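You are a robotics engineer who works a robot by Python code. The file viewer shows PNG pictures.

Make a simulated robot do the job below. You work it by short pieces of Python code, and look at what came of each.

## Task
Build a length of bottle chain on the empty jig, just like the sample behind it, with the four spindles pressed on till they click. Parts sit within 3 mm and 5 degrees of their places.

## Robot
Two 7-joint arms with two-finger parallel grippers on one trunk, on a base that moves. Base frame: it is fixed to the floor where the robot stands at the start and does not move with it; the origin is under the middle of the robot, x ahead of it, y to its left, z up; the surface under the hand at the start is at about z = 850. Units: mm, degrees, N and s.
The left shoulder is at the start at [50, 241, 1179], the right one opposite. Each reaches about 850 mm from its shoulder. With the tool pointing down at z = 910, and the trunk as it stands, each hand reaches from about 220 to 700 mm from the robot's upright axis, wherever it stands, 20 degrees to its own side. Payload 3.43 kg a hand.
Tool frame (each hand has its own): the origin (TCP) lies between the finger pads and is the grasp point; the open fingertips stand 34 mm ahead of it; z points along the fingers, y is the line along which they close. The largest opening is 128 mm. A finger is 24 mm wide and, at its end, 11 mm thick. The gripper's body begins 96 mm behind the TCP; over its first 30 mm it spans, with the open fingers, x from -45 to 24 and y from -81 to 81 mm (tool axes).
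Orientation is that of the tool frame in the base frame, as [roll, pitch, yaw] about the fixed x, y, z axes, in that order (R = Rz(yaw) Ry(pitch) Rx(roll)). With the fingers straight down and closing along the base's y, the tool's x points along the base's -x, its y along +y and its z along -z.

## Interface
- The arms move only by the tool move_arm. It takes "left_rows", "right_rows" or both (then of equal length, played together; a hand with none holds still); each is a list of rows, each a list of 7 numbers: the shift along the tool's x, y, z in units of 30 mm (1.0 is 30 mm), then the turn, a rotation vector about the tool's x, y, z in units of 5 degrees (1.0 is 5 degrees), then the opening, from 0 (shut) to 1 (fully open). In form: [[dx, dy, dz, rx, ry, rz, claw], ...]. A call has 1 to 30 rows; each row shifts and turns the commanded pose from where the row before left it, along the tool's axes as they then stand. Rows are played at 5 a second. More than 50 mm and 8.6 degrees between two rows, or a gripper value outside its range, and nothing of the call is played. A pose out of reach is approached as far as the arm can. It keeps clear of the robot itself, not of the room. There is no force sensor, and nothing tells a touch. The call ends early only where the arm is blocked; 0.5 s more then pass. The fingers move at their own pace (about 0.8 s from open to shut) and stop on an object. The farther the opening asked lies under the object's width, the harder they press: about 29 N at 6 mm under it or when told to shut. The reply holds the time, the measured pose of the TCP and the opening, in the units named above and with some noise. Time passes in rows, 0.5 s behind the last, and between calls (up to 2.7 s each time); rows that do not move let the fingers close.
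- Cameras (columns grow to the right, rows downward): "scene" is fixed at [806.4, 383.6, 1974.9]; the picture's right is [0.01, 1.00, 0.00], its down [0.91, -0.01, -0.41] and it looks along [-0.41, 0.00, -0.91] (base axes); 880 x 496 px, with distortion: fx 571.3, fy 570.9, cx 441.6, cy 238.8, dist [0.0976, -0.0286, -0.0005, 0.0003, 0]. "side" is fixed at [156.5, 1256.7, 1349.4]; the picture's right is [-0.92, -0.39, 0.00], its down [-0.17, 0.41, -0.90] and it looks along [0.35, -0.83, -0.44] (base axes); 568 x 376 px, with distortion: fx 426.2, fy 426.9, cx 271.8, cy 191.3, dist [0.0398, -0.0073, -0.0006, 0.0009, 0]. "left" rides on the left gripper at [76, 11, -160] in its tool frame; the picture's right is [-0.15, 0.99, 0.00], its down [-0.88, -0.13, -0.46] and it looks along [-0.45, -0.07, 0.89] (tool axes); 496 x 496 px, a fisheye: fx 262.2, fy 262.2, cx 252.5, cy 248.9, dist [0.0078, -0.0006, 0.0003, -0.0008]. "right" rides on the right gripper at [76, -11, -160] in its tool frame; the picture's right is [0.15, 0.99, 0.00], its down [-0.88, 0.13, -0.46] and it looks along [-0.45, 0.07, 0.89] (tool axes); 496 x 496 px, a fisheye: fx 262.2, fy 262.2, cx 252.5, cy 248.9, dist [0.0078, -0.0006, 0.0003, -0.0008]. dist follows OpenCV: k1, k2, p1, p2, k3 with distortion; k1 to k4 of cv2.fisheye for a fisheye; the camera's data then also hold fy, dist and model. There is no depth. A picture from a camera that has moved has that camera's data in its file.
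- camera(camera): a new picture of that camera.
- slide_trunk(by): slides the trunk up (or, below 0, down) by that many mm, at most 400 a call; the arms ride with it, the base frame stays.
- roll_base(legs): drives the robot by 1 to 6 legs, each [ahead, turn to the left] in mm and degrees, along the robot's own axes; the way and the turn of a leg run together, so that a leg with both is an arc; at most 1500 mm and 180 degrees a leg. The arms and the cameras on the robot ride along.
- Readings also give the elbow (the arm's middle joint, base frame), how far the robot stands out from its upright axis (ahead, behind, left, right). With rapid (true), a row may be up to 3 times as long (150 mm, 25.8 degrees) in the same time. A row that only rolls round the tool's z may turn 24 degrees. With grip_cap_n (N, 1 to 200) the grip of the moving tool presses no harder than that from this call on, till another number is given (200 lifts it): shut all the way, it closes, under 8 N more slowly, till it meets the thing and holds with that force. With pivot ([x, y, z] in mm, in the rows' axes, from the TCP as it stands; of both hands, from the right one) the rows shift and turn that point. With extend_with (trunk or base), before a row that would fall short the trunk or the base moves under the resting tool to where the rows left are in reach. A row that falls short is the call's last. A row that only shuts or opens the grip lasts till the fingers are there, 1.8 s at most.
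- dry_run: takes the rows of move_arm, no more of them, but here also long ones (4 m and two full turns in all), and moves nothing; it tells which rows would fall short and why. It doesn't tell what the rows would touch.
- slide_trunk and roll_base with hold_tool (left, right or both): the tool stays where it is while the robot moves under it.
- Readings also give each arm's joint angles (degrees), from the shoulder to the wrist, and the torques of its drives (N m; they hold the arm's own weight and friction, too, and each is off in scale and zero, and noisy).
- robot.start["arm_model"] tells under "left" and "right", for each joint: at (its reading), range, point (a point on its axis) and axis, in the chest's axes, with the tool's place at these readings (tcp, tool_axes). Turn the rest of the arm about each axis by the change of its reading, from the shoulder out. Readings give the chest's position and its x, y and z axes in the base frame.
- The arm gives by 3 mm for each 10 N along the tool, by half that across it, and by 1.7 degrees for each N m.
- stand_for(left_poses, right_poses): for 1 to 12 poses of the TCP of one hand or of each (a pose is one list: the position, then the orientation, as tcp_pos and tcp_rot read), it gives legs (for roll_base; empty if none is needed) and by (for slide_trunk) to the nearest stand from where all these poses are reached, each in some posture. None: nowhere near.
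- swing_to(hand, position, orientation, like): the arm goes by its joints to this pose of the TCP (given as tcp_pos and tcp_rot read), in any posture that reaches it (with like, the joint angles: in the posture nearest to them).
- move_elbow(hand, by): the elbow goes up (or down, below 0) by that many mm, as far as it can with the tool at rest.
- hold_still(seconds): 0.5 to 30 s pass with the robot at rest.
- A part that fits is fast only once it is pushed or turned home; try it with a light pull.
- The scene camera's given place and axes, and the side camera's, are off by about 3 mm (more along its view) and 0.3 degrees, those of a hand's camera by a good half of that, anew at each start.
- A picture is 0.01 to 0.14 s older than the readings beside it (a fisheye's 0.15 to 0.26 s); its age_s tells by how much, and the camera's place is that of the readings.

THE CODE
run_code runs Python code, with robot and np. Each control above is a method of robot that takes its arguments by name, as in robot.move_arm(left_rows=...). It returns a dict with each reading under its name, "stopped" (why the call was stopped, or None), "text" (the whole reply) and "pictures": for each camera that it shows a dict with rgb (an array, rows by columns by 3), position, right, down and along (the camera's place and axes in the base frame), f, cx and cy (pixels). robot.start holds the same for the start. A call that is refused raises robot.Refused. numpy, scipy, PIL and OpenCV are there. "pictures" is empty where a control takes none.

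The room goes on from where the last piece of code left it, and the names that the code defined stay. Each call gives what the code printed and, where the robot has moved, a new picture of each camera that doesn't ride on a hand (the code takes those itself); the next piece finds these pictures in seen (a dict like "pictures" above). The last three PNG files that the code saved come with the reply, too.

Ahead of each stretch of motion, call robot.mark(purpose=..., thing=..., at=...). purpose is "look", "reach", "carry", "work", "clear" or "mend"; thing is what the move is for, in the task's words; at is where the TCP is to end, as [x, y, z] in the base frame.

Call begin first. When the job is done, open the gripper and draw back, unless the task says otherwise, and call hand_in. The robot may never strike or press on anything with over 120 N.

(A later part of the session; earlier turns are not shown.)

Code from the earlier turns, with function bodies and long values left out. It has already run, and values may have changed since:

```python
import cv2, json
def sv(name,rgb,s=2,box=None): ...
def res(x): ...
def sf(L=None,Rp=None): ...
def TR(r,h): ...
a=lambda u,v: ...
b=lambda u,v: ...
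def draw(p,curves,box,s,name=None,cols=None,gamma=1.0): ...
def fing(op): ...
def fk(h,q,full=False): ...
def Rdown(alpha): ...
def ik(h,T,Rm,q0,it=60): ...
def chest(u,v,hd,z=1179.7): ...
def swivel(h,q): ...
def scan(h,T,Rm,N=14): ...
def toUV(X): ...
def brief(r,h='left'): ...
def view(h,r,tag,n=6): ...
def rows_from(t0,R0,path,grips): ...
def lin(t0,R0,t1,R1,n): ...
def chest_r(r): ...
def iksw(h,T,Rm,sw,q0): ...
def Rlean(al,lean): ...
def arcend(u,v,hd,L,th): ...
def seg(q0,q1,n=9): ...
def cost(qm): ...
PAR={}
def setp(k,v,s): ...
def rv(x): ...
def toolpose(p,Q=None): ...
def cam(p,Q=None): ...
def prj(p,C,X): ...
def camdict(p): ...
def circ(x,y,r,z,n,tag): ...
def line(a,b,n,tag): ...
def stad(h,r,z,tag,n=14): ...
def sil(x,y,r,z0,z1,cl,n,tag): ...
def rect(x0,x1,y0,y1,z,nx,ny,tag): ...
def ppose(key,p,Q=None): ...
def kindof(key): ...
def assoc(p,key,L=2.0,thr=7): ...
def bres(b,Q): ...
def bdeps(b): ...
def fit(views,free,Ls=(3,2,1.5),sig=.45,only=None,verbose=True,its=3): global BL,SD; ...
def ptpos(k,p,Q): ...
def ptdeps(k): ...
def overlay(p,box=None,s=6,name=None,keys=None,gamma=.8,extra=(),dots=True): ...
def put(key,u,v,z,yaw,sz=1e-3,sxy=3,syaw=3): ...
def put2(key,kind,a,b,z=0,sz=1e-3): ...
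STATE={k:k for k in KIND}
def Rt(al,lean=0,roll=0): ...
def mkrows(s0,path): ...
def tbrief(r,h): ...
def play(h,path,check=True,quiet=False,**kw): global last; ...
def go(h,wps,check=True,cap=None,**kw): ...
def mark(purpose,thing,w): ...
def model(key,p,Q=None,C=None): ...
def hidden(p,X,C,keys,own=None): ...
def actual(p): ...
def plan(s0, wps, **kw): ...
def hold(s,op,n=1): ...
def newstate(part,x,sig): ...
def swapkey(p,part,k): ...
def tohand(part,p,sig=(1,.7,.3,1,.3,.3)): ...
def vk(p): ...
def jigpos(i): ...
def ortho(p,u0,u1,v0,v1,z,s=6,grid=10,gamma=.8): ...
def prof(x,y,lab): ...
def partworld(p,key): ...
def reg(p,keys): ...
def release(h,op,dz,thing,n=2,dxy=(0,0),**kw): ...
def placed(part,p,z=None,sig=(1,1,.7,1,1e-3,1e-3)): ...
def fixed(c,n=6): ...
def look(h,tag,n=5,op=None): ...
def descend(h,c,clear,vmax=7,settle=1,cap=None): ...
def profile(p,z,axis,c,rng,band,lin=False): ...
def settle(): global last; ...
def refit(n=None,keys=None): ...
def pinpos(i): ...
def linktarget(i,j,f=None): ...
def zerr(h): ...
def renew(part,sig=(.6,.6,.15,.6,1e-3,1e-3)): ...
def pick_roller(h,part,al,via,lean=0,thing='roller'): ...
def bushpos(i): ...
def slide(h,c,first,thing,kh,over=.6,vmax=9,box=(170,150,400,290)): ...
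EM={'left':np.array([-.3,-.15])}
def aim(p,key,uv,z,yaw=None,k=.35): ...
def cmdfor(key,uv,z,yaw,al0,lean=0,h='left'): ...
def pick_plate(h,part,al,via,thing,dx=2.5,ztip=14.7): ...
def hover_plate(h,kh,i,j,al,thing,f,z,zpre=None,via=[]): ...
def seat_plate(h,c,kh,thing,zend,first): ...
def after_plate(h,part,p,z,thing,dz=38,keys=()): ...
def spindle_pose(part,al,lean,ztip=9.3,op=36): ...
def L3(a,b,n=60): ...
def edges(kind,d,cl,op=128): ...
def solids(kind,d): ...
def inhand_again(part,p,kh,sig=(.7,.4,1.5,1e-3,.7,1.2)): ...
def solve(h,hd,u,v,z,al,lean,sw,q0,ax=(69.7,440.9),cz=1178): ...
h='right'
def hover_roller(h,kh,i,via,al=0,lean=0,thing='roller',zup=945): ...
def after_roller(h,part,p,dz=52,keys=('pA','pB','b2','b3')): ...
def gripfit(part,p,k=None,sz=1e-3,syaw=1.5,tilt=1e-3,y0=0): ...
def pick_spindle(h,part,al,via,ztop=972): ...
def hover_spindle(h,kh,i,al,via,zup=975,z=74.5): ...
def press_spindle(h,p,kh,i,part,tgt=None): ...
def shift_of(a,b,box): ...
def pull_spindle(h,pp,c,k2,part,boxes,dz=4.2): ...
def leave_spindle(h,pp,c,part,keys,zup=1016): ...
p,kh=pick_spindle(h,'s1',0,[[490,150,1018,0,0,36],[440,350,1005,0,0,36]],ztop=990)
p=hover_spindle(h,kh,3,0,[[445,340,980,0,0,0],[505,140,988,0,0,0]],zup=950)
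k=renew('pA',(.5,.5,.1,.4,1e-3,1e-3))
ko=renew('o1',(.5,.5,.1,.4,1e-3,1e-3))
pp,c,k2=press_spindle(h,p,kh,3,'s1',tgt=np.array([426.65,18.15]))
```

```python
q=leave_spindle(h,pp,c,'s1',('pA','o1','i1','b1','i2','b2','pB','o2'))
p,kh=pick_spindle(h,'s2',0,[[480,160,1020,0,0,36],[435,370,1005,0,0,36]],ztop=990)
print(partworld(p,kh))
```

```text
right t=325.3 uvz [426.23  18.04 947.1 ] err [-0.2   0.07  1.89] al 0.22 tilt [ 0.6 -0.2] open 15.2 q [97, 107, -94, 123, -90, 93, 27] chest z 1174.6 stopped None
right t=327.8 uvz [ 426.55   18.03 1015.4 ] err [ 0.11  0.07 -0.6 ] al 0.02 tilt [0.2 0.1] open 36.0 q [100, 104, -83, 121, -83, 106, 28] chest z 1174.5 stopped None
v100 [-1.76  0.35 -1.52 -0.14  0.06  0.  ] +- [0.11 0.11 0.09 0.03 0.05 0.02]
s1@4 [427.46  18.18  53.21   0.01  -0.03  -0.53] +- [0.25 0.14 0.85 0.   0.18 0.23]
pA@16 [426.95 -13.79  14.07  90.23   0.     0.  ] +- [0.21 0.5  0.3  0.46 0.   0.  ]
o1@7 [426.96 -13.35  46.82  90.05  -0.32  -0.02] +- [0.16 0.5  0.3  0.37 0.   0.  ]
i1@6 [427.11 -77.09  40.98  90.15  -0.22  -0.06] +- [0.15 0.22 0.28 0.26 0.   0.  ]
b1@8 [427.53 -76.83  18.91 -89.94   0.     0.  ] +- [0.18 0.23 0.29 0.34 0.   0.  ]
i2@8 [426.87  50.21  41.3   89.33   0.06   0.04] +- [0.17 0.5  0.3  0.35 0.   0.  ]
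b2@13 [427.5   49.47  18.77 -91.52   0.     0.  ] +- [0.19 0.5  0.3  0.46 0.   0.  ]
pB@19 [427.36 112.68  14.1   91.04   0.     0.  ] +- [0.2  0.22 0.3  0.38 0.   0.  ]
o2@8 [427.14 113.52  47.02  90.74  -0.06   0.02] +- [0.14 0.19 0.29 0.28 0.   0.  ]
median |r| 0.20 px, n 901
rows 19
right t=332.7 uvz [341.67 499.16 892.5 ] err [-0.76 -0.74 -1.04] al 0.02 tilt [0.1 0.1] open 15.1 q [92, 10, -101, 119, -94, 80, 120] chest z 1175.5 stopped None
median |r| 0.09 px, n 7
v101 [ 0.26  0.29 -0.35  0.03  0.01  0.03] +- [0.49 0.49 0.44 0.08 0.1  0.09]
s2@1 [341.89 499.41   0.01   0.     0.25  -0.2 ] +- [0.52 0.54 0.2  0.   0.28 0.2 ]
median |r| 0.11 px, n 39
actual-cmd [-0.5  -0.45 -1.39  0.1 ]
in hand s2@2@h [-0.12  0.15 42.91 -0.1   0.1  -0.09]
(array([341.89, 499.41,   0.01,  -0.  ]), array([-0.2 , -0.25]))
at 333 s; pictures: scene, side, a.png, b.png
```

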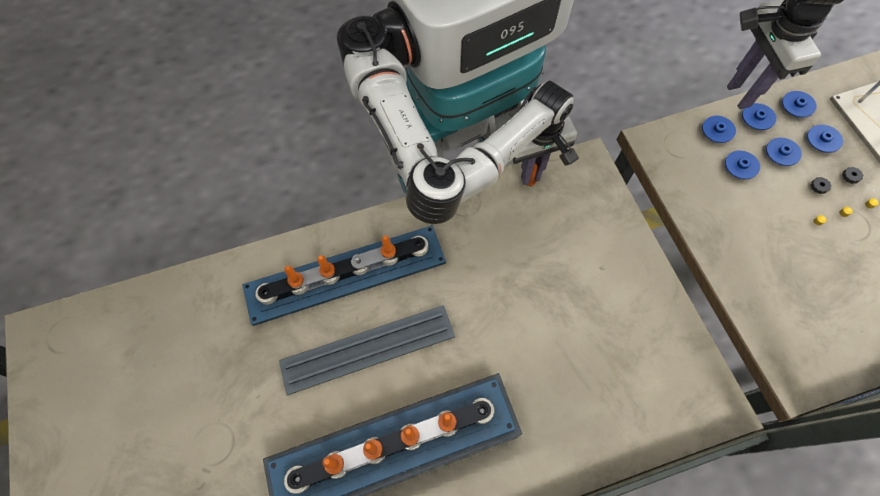

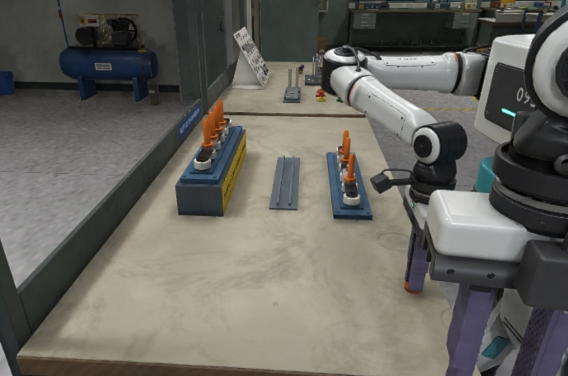

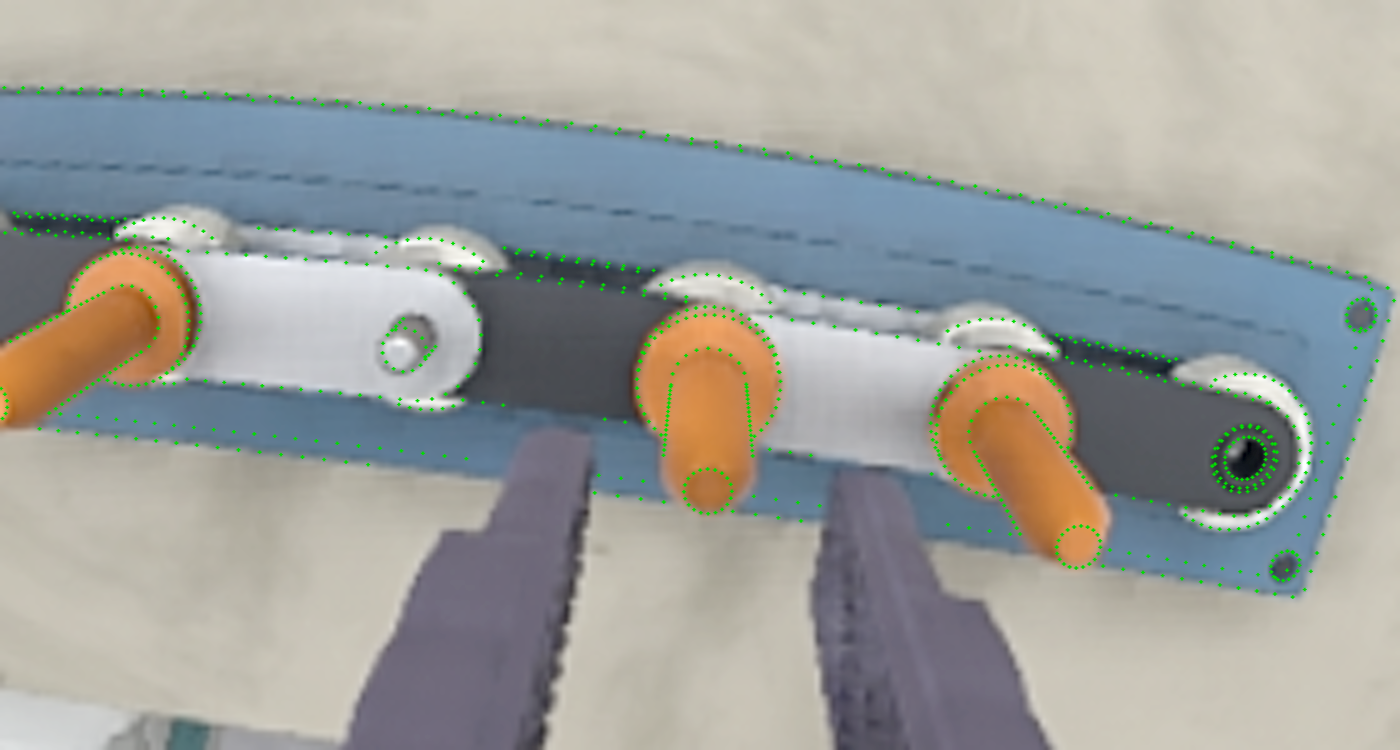

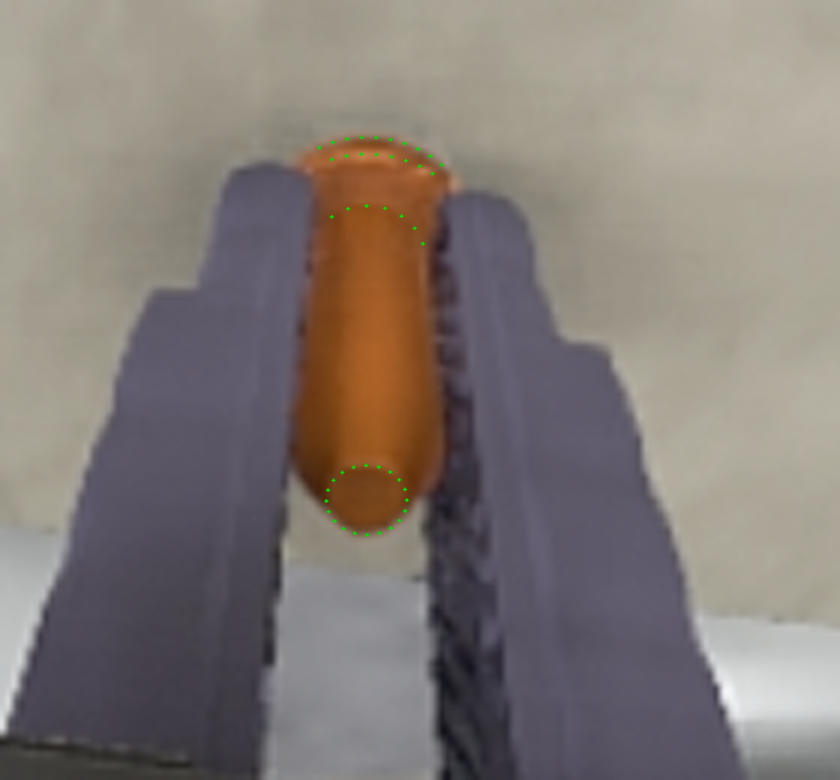

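```python
EM['right']=np.array([-.5,-.2])
p=hover_spindle(h,kh,4,0,[[440,380,975,0,0,0],[502,190,986,0,0,0],[490,95,986,0,0,0]],zup=945)
k=renew('pB',(.5,.5,.1,.4,1e-3,1e-3)); swapkey(p,'pB',k); ko=renew('o2',(.5,.5,.1,.4,1e-3,1e-3)); swapkey(p,'o2',ko); ks_=renew('s3',(.5,.5,.5,1e-3,.5,.5)); swapkey(p,'s3',ks_); fit([p],[vk(p),k,ko,kh,ks_],Ls=(2,1.5)); print(pinpos(4),partworld(p,kh))
```

```text
rows 20
right t=337.8 uvz [428.8   80.29 965.3 ] err [ 0.25 -0.99 -1.35] al 0.02 tilt [0.1 0.1] open 15.2 q [101, 99, -95, 130, -87, 96, 41] chest z 1178.1 stopped None
v102 [-0.21  1.38  0.4  -0.04 -0.11 -0.01] +- [0.06 0.06 0.07 0.02 0.04 0.01]
s2@2@h [-0.06  0.07 42.91 -0.1   0.04 -0.08] +- [0.18 0.24 0.39 0.   0.21 0.19]
median |r| 0.20 px, n 882
[-0.59  0.08 -0.85  0.07] (array([428.07,  81.31,  73.65,  -0.03]), array([-0.3 , -0.07])) [427.93  80.93]
v102 [-0.26  1.38  0.41 -0.04 -0.14 -0.01] +- [0.07 0.08 0.07 0.03 0.05 0.02]
pB@20 [427.21 112.67  14.11  91.02   0.     0.  ] +- [0.19 0.5  0.1  0.37 0.   0.  ]
o2@9 [427.2  113.58  47.02  90.91  -0.06   0.02] +- [0.14 0.33 0.1  0.31 0.   0.  ]
s2@2@h [-0.05  0.08 42.91 -0.1   0.04 -0.08] +- [0.18 0.24 0.39 0.   0.21 0.19]
s3@7 [427.1  145.17  52.94   0.14   0.02   0.14] +- [0.17 0.15 0.42 0.   0.14 0.19]
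median |r| 0.20 px, n 883
[427.78  80.93] (array([428.05,  81.3 ,  73.67,  -0.03]), array([-0.34, -0.07]))
at 338 s; pictures: scene, side, c.png
```

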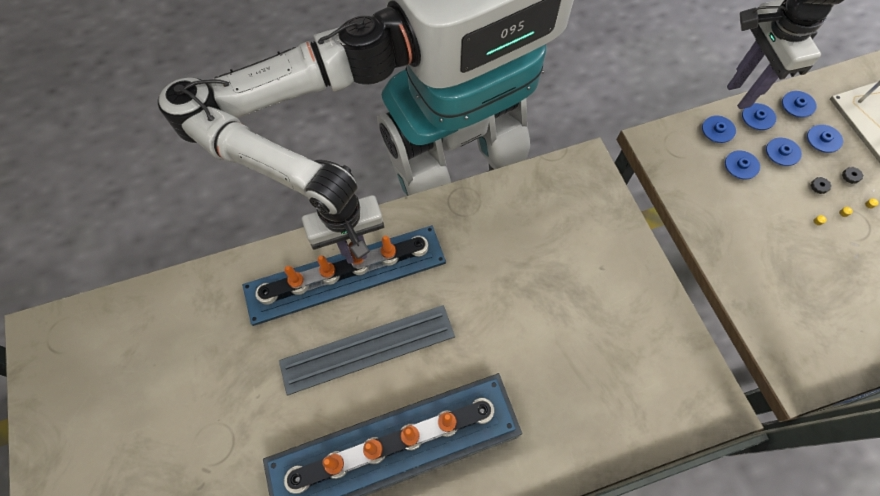

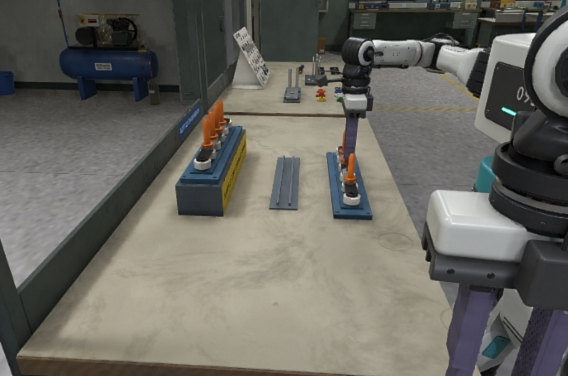

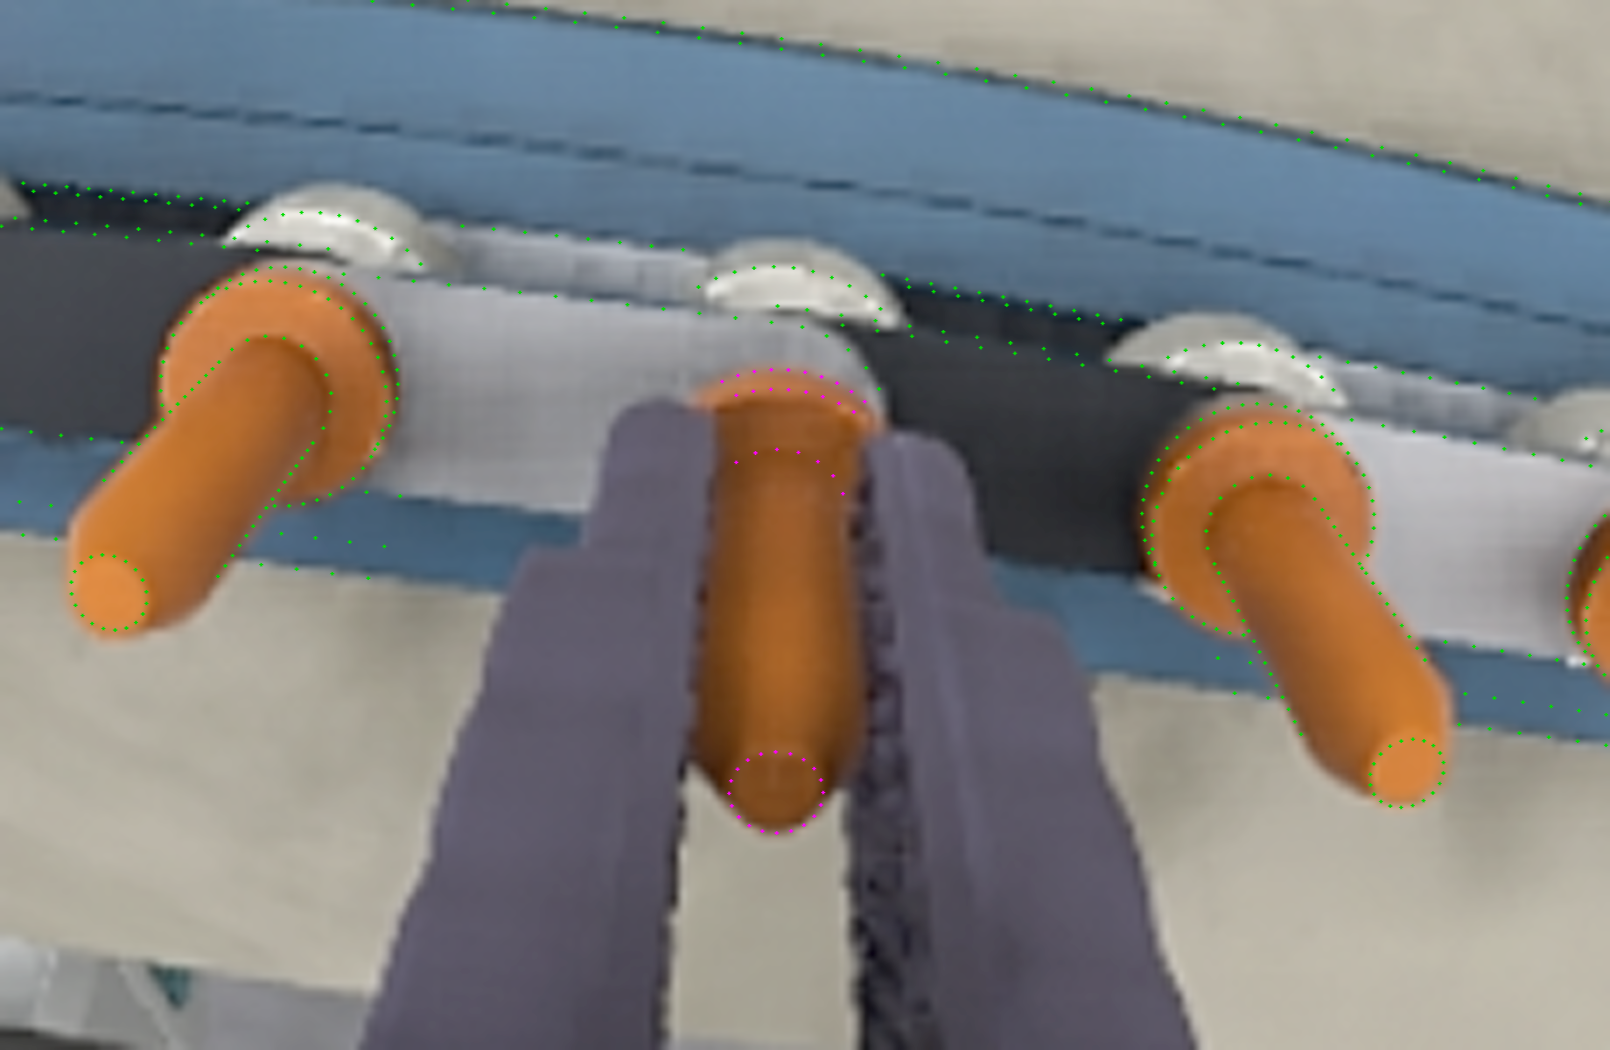

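```python
pp,c,k2=press_spindle(h,p,kh,4,'s2',tgt=np.array([427.85,81.45]))
if partworld(pp,k2)[0][2]<53.2:
    q=pull_spindle(h,pp,c,k2,'s2',{'neighbour spindle 5':(135,222,165,255),'roller below':(238,185,265,200),'jig edge':(330,152,365,176),'spindle 3':(335,255,365,285)})
```

```text
part [428.05  81.3   73.67  -0.03] tilt [-0.34 -0.07] target [427.85  81.45] None shift [ -0.2    0.15 -21.37   0.  ]
blended shift [-0.23  0.2 ]
right t=339.7 uvz [428.27  81.53 950.7 ] err [-0.05  0.04 -1.58] al 0.12 tilt [0.1 0.1] open 15.2 q [100, 99, -96, 130, -89, 93, 41] chest z 1178.1 stopped None
right t=340.9 uvz [426.82  82.23 943.4 ] err [-1.51  0.74 10.12] al 0.12 tilt [0.2 0. ] open 15.2 q [98, 99, -97, 130, -90, 92, 40] chest z 1177.8 stopped None
v103 [ 0.57 -0.39  1.15 -0.11 -0.15 -0.06] +- [0.04 0.05 0.06 0.02 0.04 0.01]
s2@3@h [ 0.67  0.21 42.98 -0.1  -0.05 -0.74] +- [0.19 0.27 0.38 0.   0.24 0.2 ]
median |r| 0.20 px, n 868
(array([428.35,  81.57,  52.33,  -0.03]), array([-1.13,  0.13])) [-0.94  0.35 11.27  0.07] [-0.15, -2.11, -0.31, -0.23, -0.6, -1.42, -0.11] tool z 944.5472974322374
right t=342.6 uvz [427.61  81.75 945.6 ] err [-0.72  0.26 -3.88] al 0.02 tilt [ 0.  -0.2] open 15.2 q [98, 100, -96, 130, -90, 92, 41] chest z 1177.3 stopped None
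median |r| 0.10 px, n 200
tool rose [ 0.36 -0.64  1.67] actual-cmd [-0.58 -0.29 -3.26  0.1 ] [6.59, -1.48, 7.39, -0.14, -0.1, 0.11, -0.09]
neighbour spindle 5 (array([-0.16, -0.27]), 0.991)
roller below (array([0.07, 0.03]), 0.995)
jig edge (array([-0.2 , -0.52]), 0.995)
spindle 3 (array([-0.99, -0.97]), 0.996)
at 343 s; pictures: scene, side, b.png, c.png
```

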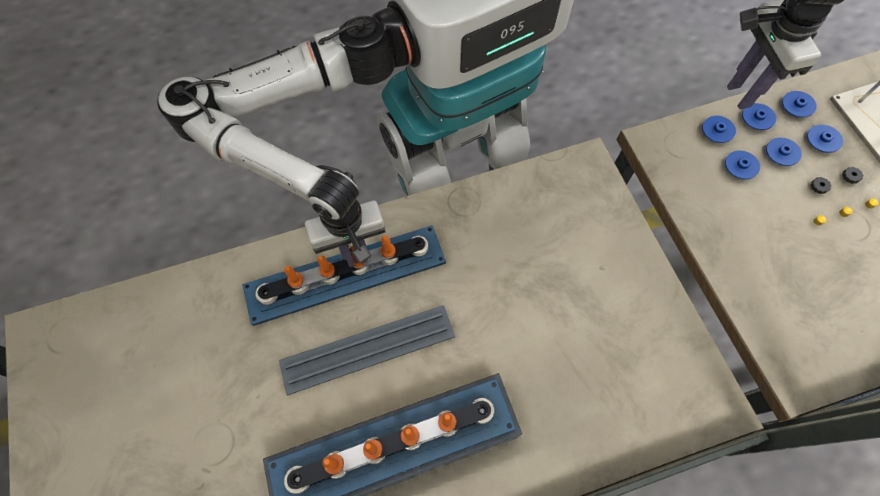

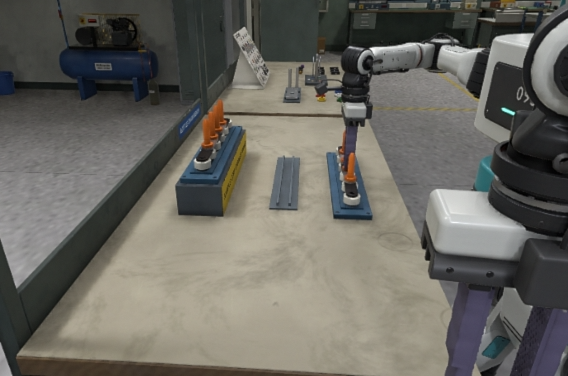

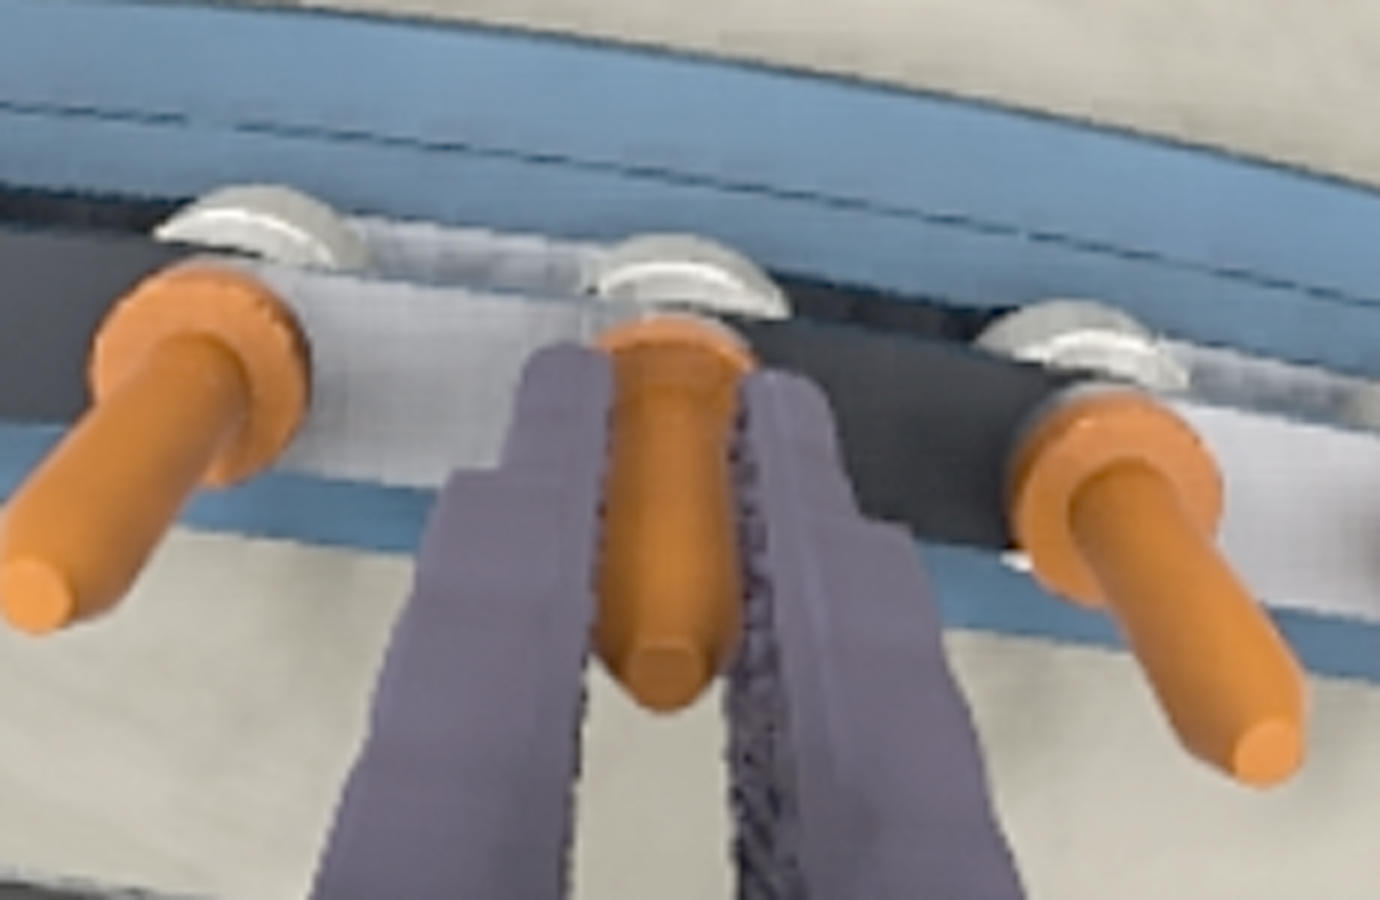

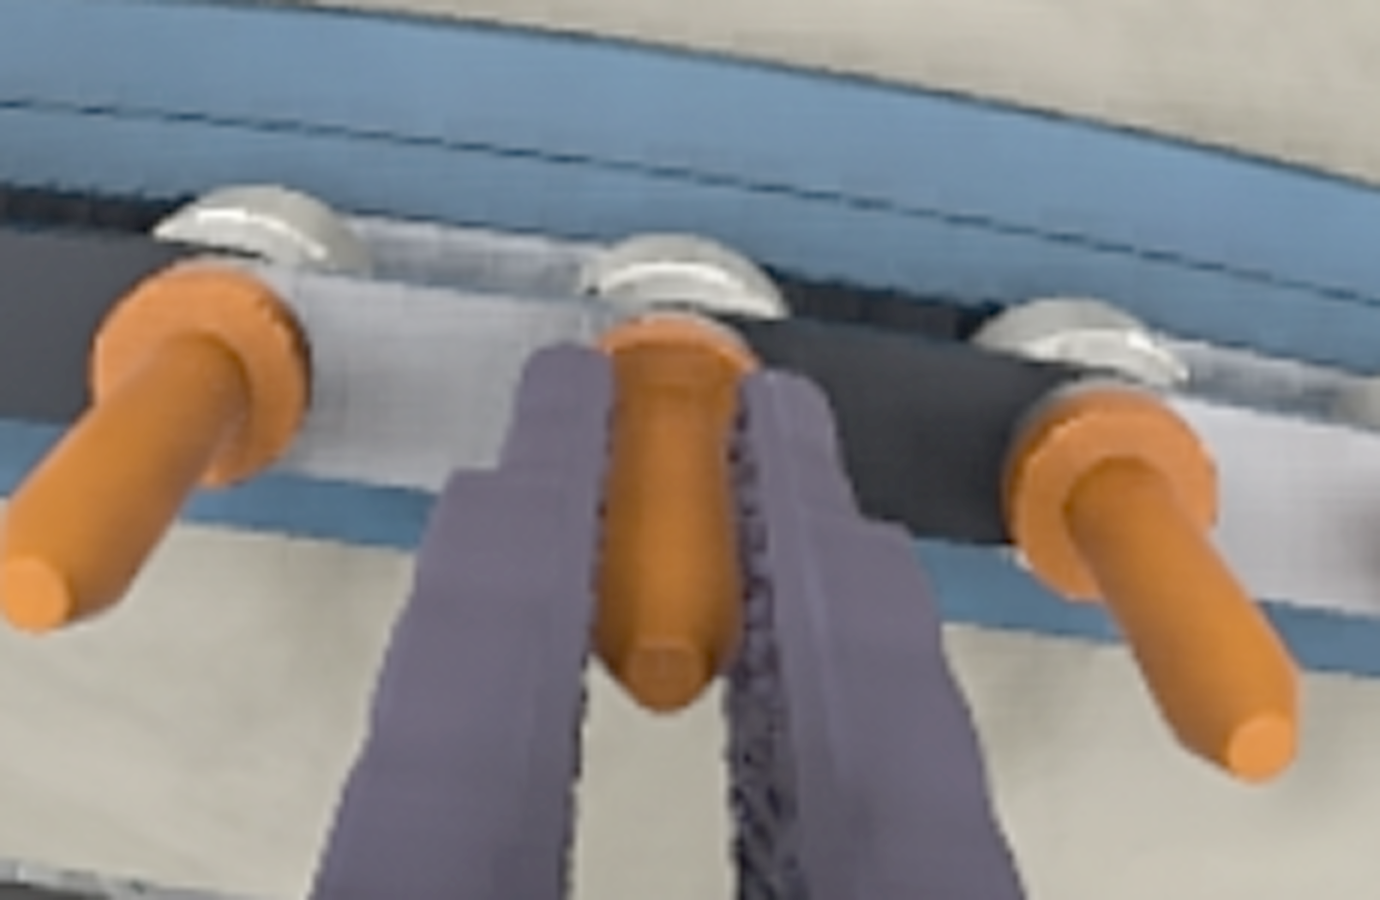

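```python
q=leave_spindle(h,pp,c,'s2',('pA','o1','i1','b1','i2','b2','pB','o2','i3','b3'),zup=1075)
overlay(q,(60,100,430,280),4,'b.png',gamma=.7,dots=False)
```

```text
right t=344.0 uvz [426.82  82.54 944.9 ] err [-1.5   1.06  1.22] al 0.02 tilt [ 0.1 -0.1] open 15.2 q [98, 100, -96, 130, -90, 92, 41] chest z 1177.6 stopped None
right t=347.0 uvz [ 427.64   81.84 1074.6 ] err [-0.69  0.36 -0.4 ] al 0.12 tilt [0.2 0. ] open 36.3 q [107, 93, -78, 124, -74, 114, 44] chest z 1177.5 stopped None
v105 [-0.59 -0.53 -1.44 -0.12  0.02 -0.07] +- [0.17 0.15 0.13 0.04 0.05 0.02]
s2@4 [427.48  81.64  52.43  -0.03   0.52  -0.78] +- [0.25 0.15 0.91 0.   0.27 0.27]
pA@17 [427.14 -13.79  14.06  90.18   0.     0.  ] +- [0.24 0.5  0.3  0.47 0.   0.  ]
o1@8 [427.03 -13.35  46.81  90.13  -0.32  -0.02] +- [0.18 0.5  0.3  0.41 0.   0.  ]
i1@7 [427.15 -77.05  40.98  90.06  -0.22  -0.06] +- [0.19 0.28 0.28 0.35 0.   0.  ]
b1@9 [427.64 -77.03  18.93 -90.02   0.     0.  ] +- [0.21 0.28 0.28 0.39 0.   0.  ]
i2@9 [426.92  50.21  41.28  89.64   0.06   0.04] +- [0.18 0.5  0.3  0.39 0.   0.  ]
b2@14 [427.65  49.46  18.76 -91.42   0.     0.  ] +- [0.22 0.5  0.3  0.47 0.   0.  ]
pB@21 [427.22 112.67  14.11  90.95   0.     0.  ] +- [0.24 0.5  0.3  0.48 0.   0.  ]
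o2@10 [427.17 113.58  47.01  91.    -0.06   0.02] +- [0.16 0.5  0.3  0.39 0.   0.  ]
i3@7 [427.29 176.56  41.53  89.97  -0.    -0.  ] +- [0.16 0.22 0.29 0.29 0.   0.  ]
b3@10 [426.94 176.43  18.76  90.08   0.     0.  ] +- [0.2  0.23 0.29 0.37 0.   0.  ]
median |r| 0.20 px, n 968
at 347 s; pictures: scene, side, a.png, b.png
```

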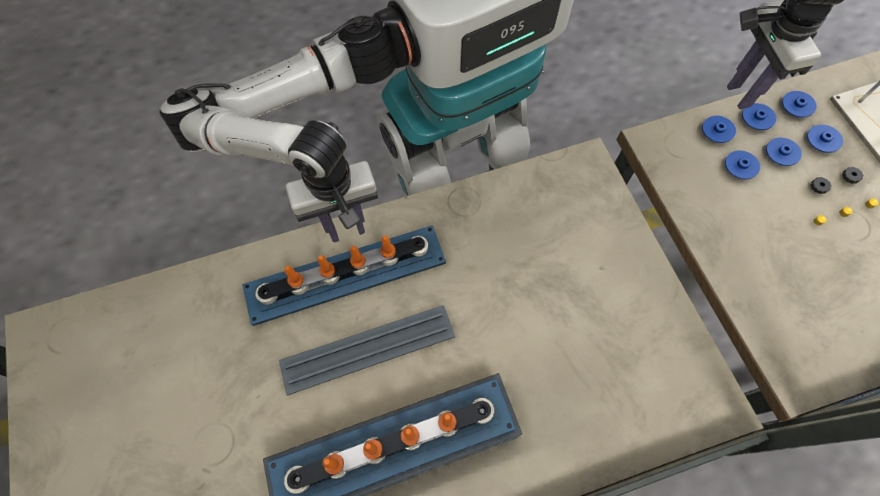

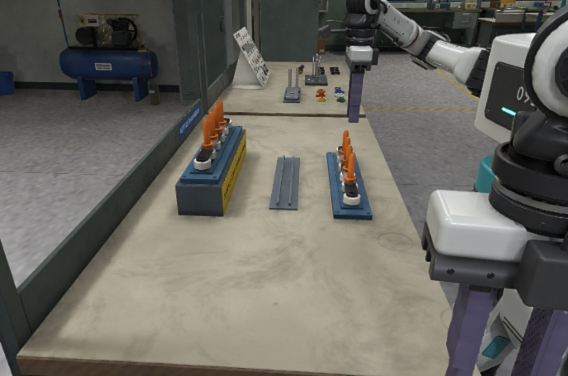

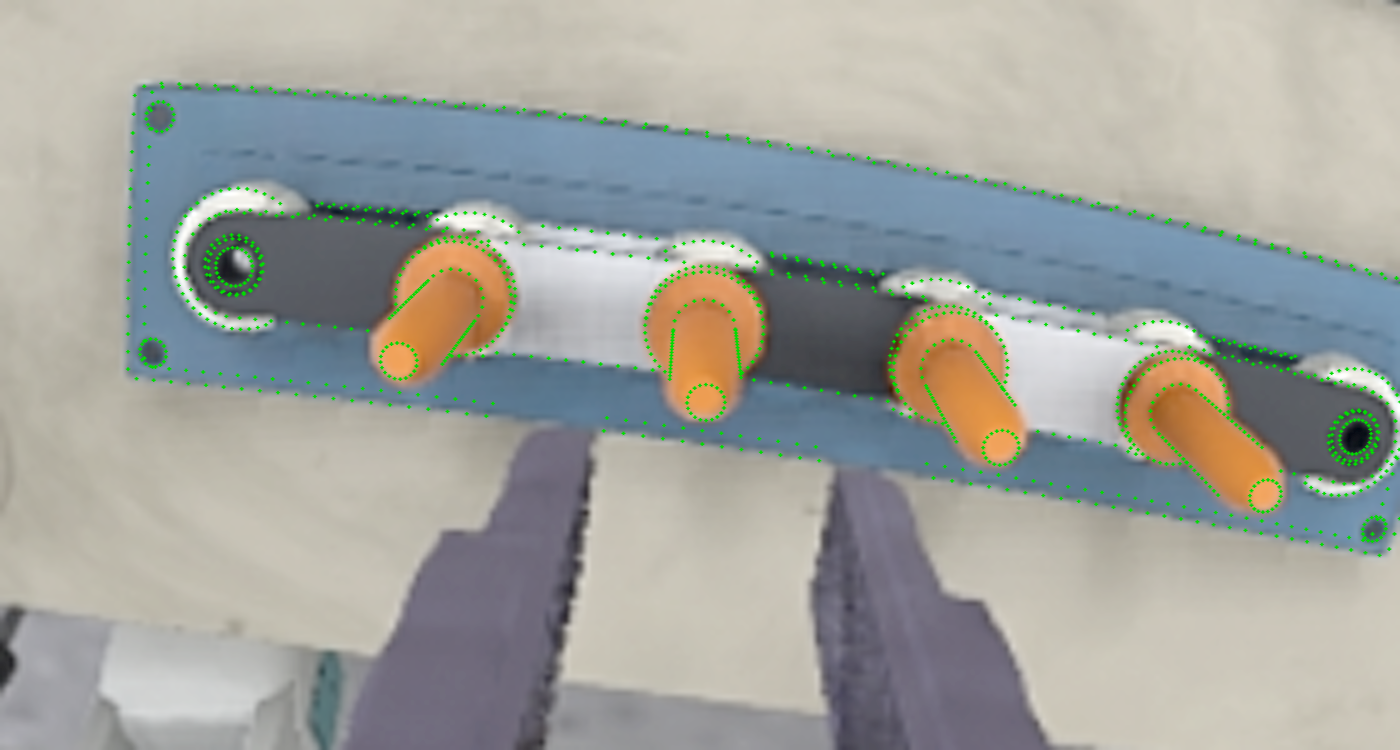

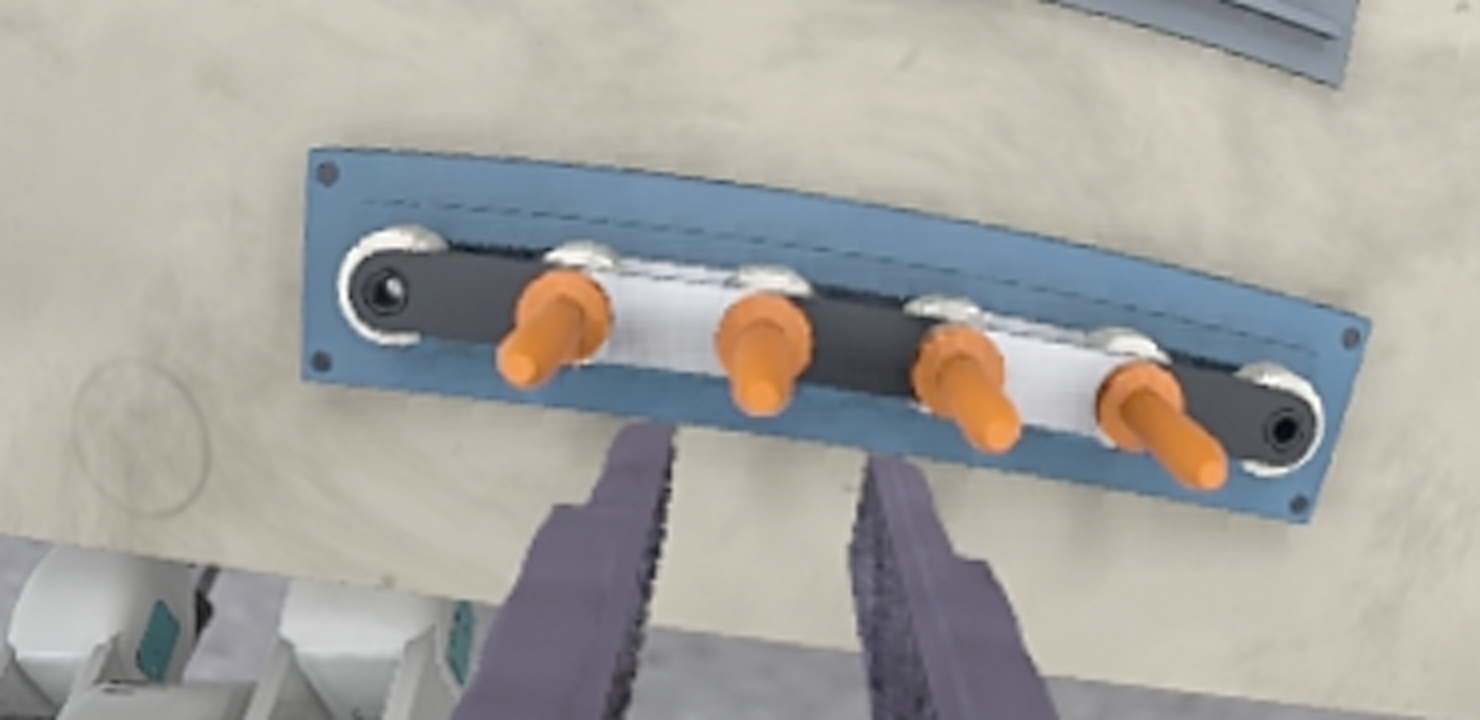

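```python
f=look('right','final',n=8)
nom={'pA':(2.5,14.2),'pB':(4.5,14.2),'b1':(1.5,18.9),'b2':(3.5,18.9),'b3':(5.5,18.9),'r1':(1,23.7),'rR':(2,23.7),'r3':(3,23.7),'r4':(4,23.7),'r5':(5,23.7),'r2':(6,23.7),'i1':(1.5,40.9),'i2':(3.5,40.9),'i3':(5.5,40.9),'o1':(2.5,46.7),'o2':(4.5,46.7),'sR':(2,52.3),'s1':(3,52.3),'s2':(4,52.3),'s3':(5,52.3)}
ks=[]
for q in nom:
    k=renew(q,(1,1,1,1e-3 if q[0] in 'rs' else 1,1,1)); swapkey(f,q,k); ks.append(k)
fit([f],[vk(f)]+ks,Ls=(2,1.5,1.5),verbose=False)
for q,(i,z) in nom.items():
    x=PAR[STATE[q]]; print(q,'dxy',np.round(x[:2]-jigpos(i),1),'dz %.1f'%(x[2]-z),'yaw','-' if q[0] in 'rs' else '%.1f'%((x[3]-PAR['jig'][3]+90)%180-90),'tilt',np.round(x[4:],1))
D=fixed('side',12); S=fixed('scene',12)
sv('a.png',np.hstack([D['rgb'][90:190,175:255],D['rgb'][120:220,310:390]]),10)
sv('b.png',S['rgb'],4,(230,210,540,496))
d0=np.abs(cv2.GaussianBlur(S['rgb'],(0,0),1).astype(float)-cv2.GaussianBlur(robot.start['pictures']['scene']['rgb'],(0,0),1)).max(2); sv('c.png',np.clip(d0*3,0,255).astype(np.uint8),1.6)
```

```text
median |r| 0.20 px, n 964
pA dxy [0.2 0.4] dz -0.2 yaw -0.0 tilt [-0.  0.]
pB dxy [ 0.3 -0.1] dz -0.1 yaw 0.7 tilt [-0. -0.]
b1 dxy [0.6 0.4] dz -0.0 yaw -0.3 tilt [ 0.5 -0.1]
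b2 dxy [0.7 0.2] dz -0.1 yaw -1.1 tilt [0.1 0. ]
b3 dxy [-0.  -0.1] dz -0.2 yaw 0.3 tilt [0.1 0. ]
r1 dxy [-0.1  0.1] dz 0.4 yaw - tilt [-0.3  0.1]
rR dxy [0.7 0.4] dz 0.3 yaw - tilt [-0.   0.1]
r3 dxy [0.7 1.5] dz 0.2 yaw - tilt [0.  0.2]
r4 dxy [ 1.  -0.2] dz -0.1 yaw - tilt [0.3 0.2]
r5 dxy [0.2 0. ] dz -0.1 yaw - tilt [-0.1  0.1]
r2 dxy [0.5 0.5] dz -0.0 yaw - tilt [0.1 0.1]
i1 dxy [0.1 0.7] dz 0.1 yaw -0.0 tilt [-0.4  0.2]
i2 dxy [-0.1  0.9] dz 0.2 yaw -0.0 tilt [ 0.2 -0. ]
i3 dxy [0.3 0.2] dz 0.6 yaw -0.0 tilt [-0.   0.1]
o1 dxy [0.  0.8] dz 0.1 yaw 0.3 tilt [-0.3 -0.1]
o2 dxy [0.2 0.8] dz 0.3 yaw 1.1 tilt [-0.  -0.1]
sR dxy [0.  0.5] dz 1.0 yaw - tilt [-0.2  0.2]
s1 dxy [0.  0.4] dz 0.8 yaw - tilt [-0.2  0.1]
s2 dxy [0.5 0.5] dz 0.3 yaw - tilt [ 0.8 -0.8]
s3 dxy [0.1 0.3] dz 0.9 yaw - tilt [0.1 0.1]
at 347 s; pictures: a.png, b.png, c.png
```

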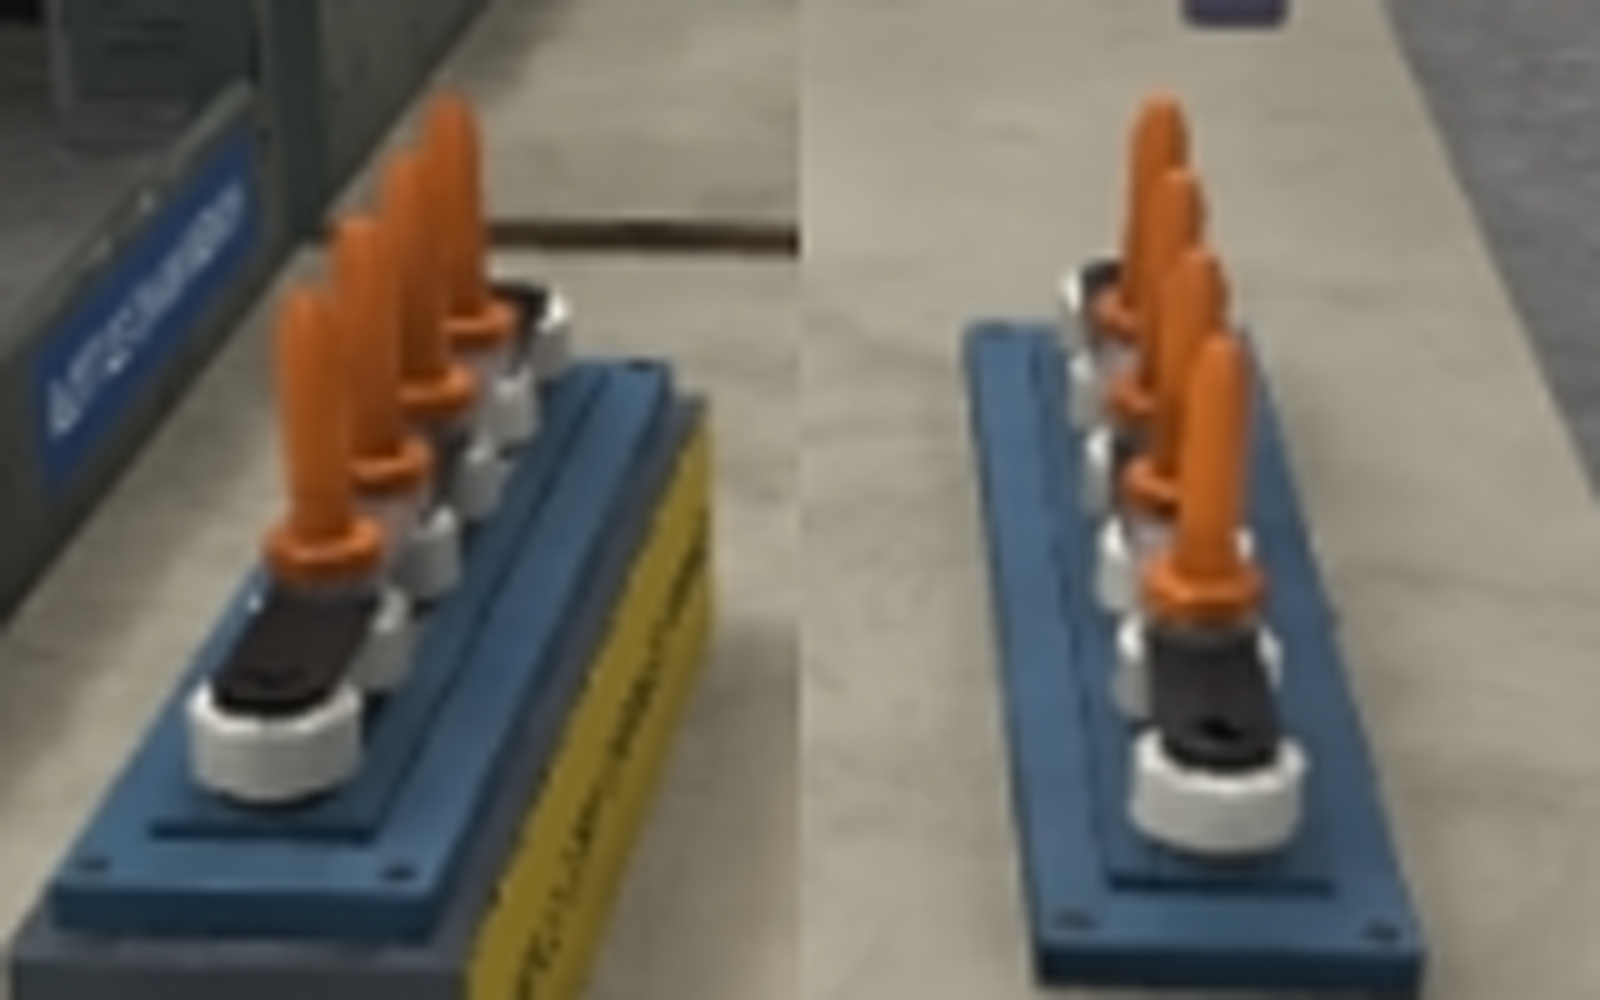

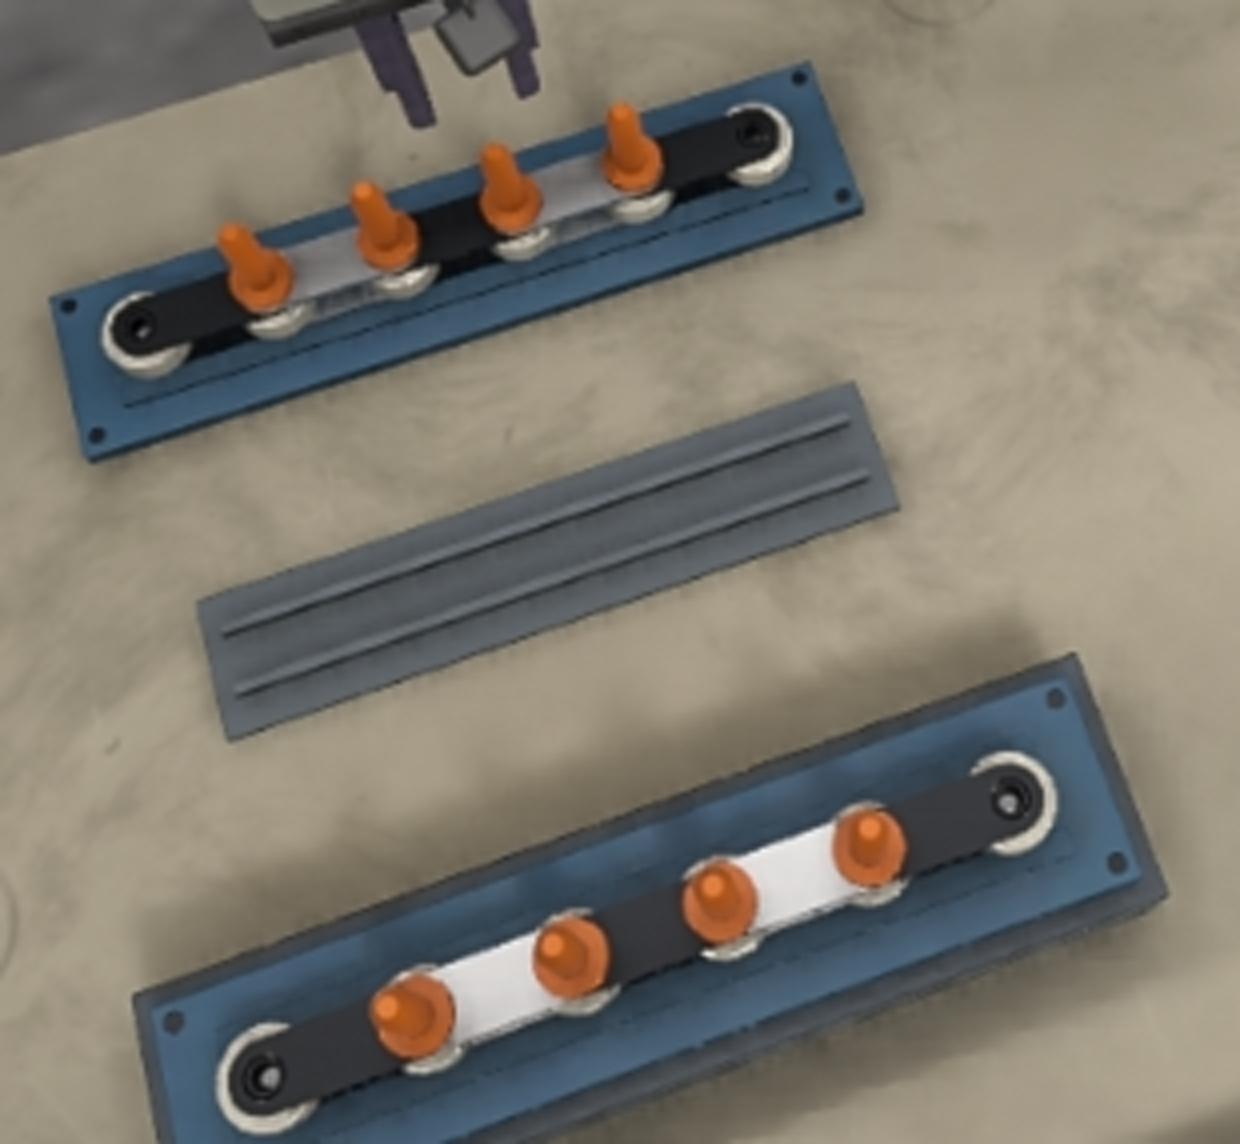

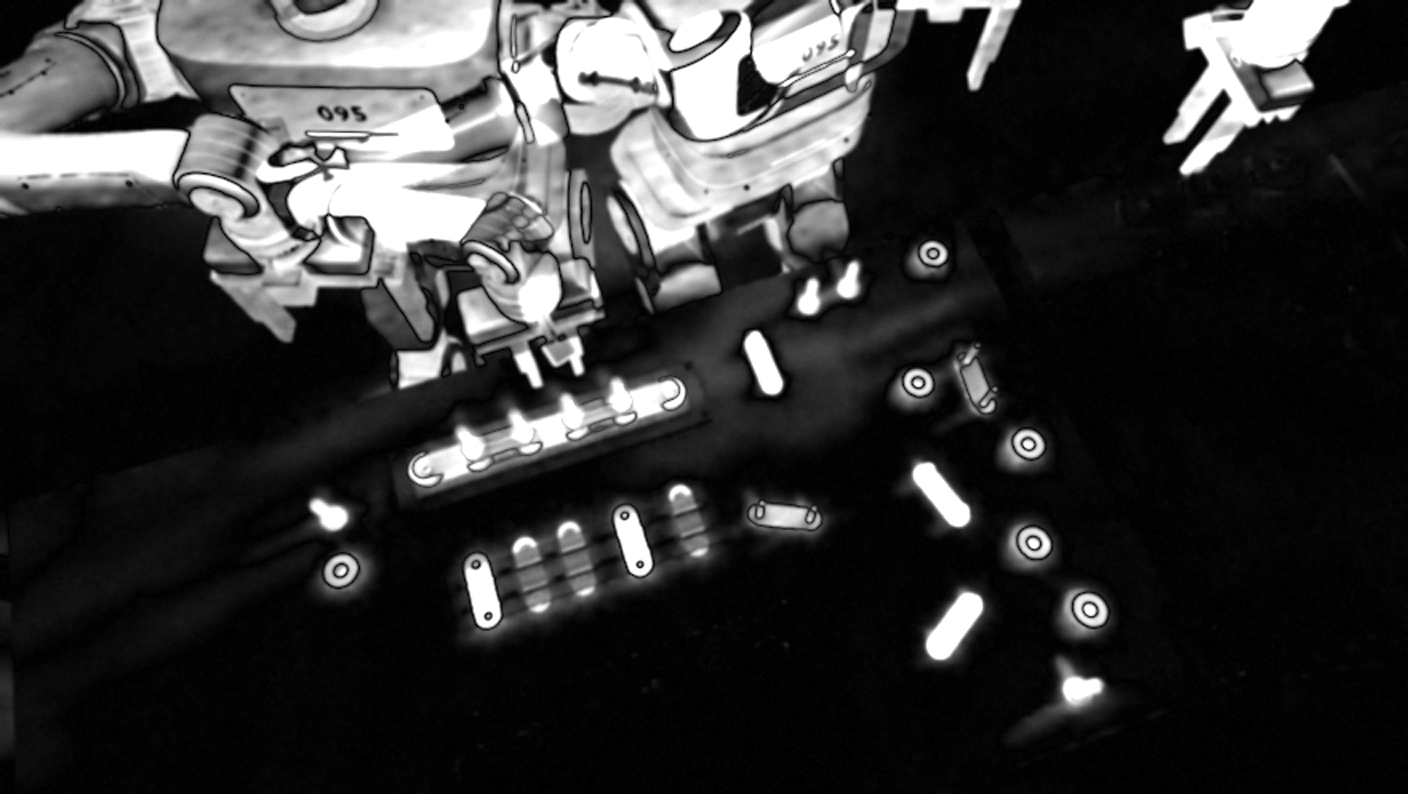

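```python
from scipy.ndimage import map_coordinates
C=cam(D); cpos=toUV(np.array(D['position']))
def edge(uv,r,z0,zs,ch):
    d=cpos[:2]-uv; a0=np.arctan2(d[1],d[0]); out=[]
    for da in np.radians([-30,-15,0,15,30]):
        P=np.c_[np.tile(uv+r*np.array([np.cos(a0+da),np.sin(a0+da)]),(len(zs),1)),z0+zs]; px=prj(D,C,P)
        im=ch(D['rgb'].astype(float)); out.append(map_coordinates(im,[px[:,1],px[:,0]],order=3))
    y=np.mean(out,0); g=np.abs(np.gradient(y)); g=np.clip(g-.4*g.max(),0,None); return (g*zs).sum()/g.sum()
lum=lambda a:a.mean(2); org=lambda a:a[...,0]-a[...,2]
for nm,uv5,z0 in [('built',jigpos(5),PAR['tz'][0]),('sample',np.array([785.5,145.5]),PAR['tz'][0]+80)]:
    uv6=uv5+[0,63.5]
    rb=edge(uv6,19.7,z0,np.arange(17,31,.2),lum); fb=edge(uv5,14.8,z0,np.arange(45,57,.2),org); tp=edge(uv5,-4,z0,np.arange(114,130,.2),org)
    print(nm,'roller bottom %.1f flange bottom %.1f top %.1f'%(rb,fb,tp),'| over roller bottom: %.1f %.1f'%(fb-rb,tp-rb))
```

```text
built roller bottom 24.6 flange bottom 53.4 top 121.9 | over roller bottom: 28.8 97.3
sample roller bottom 24.6 flange bottom 53.8 top 122.3 | over roller bottom: 29.2 97.6
at 347 s; pictures: none, as the robot has not moved
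```

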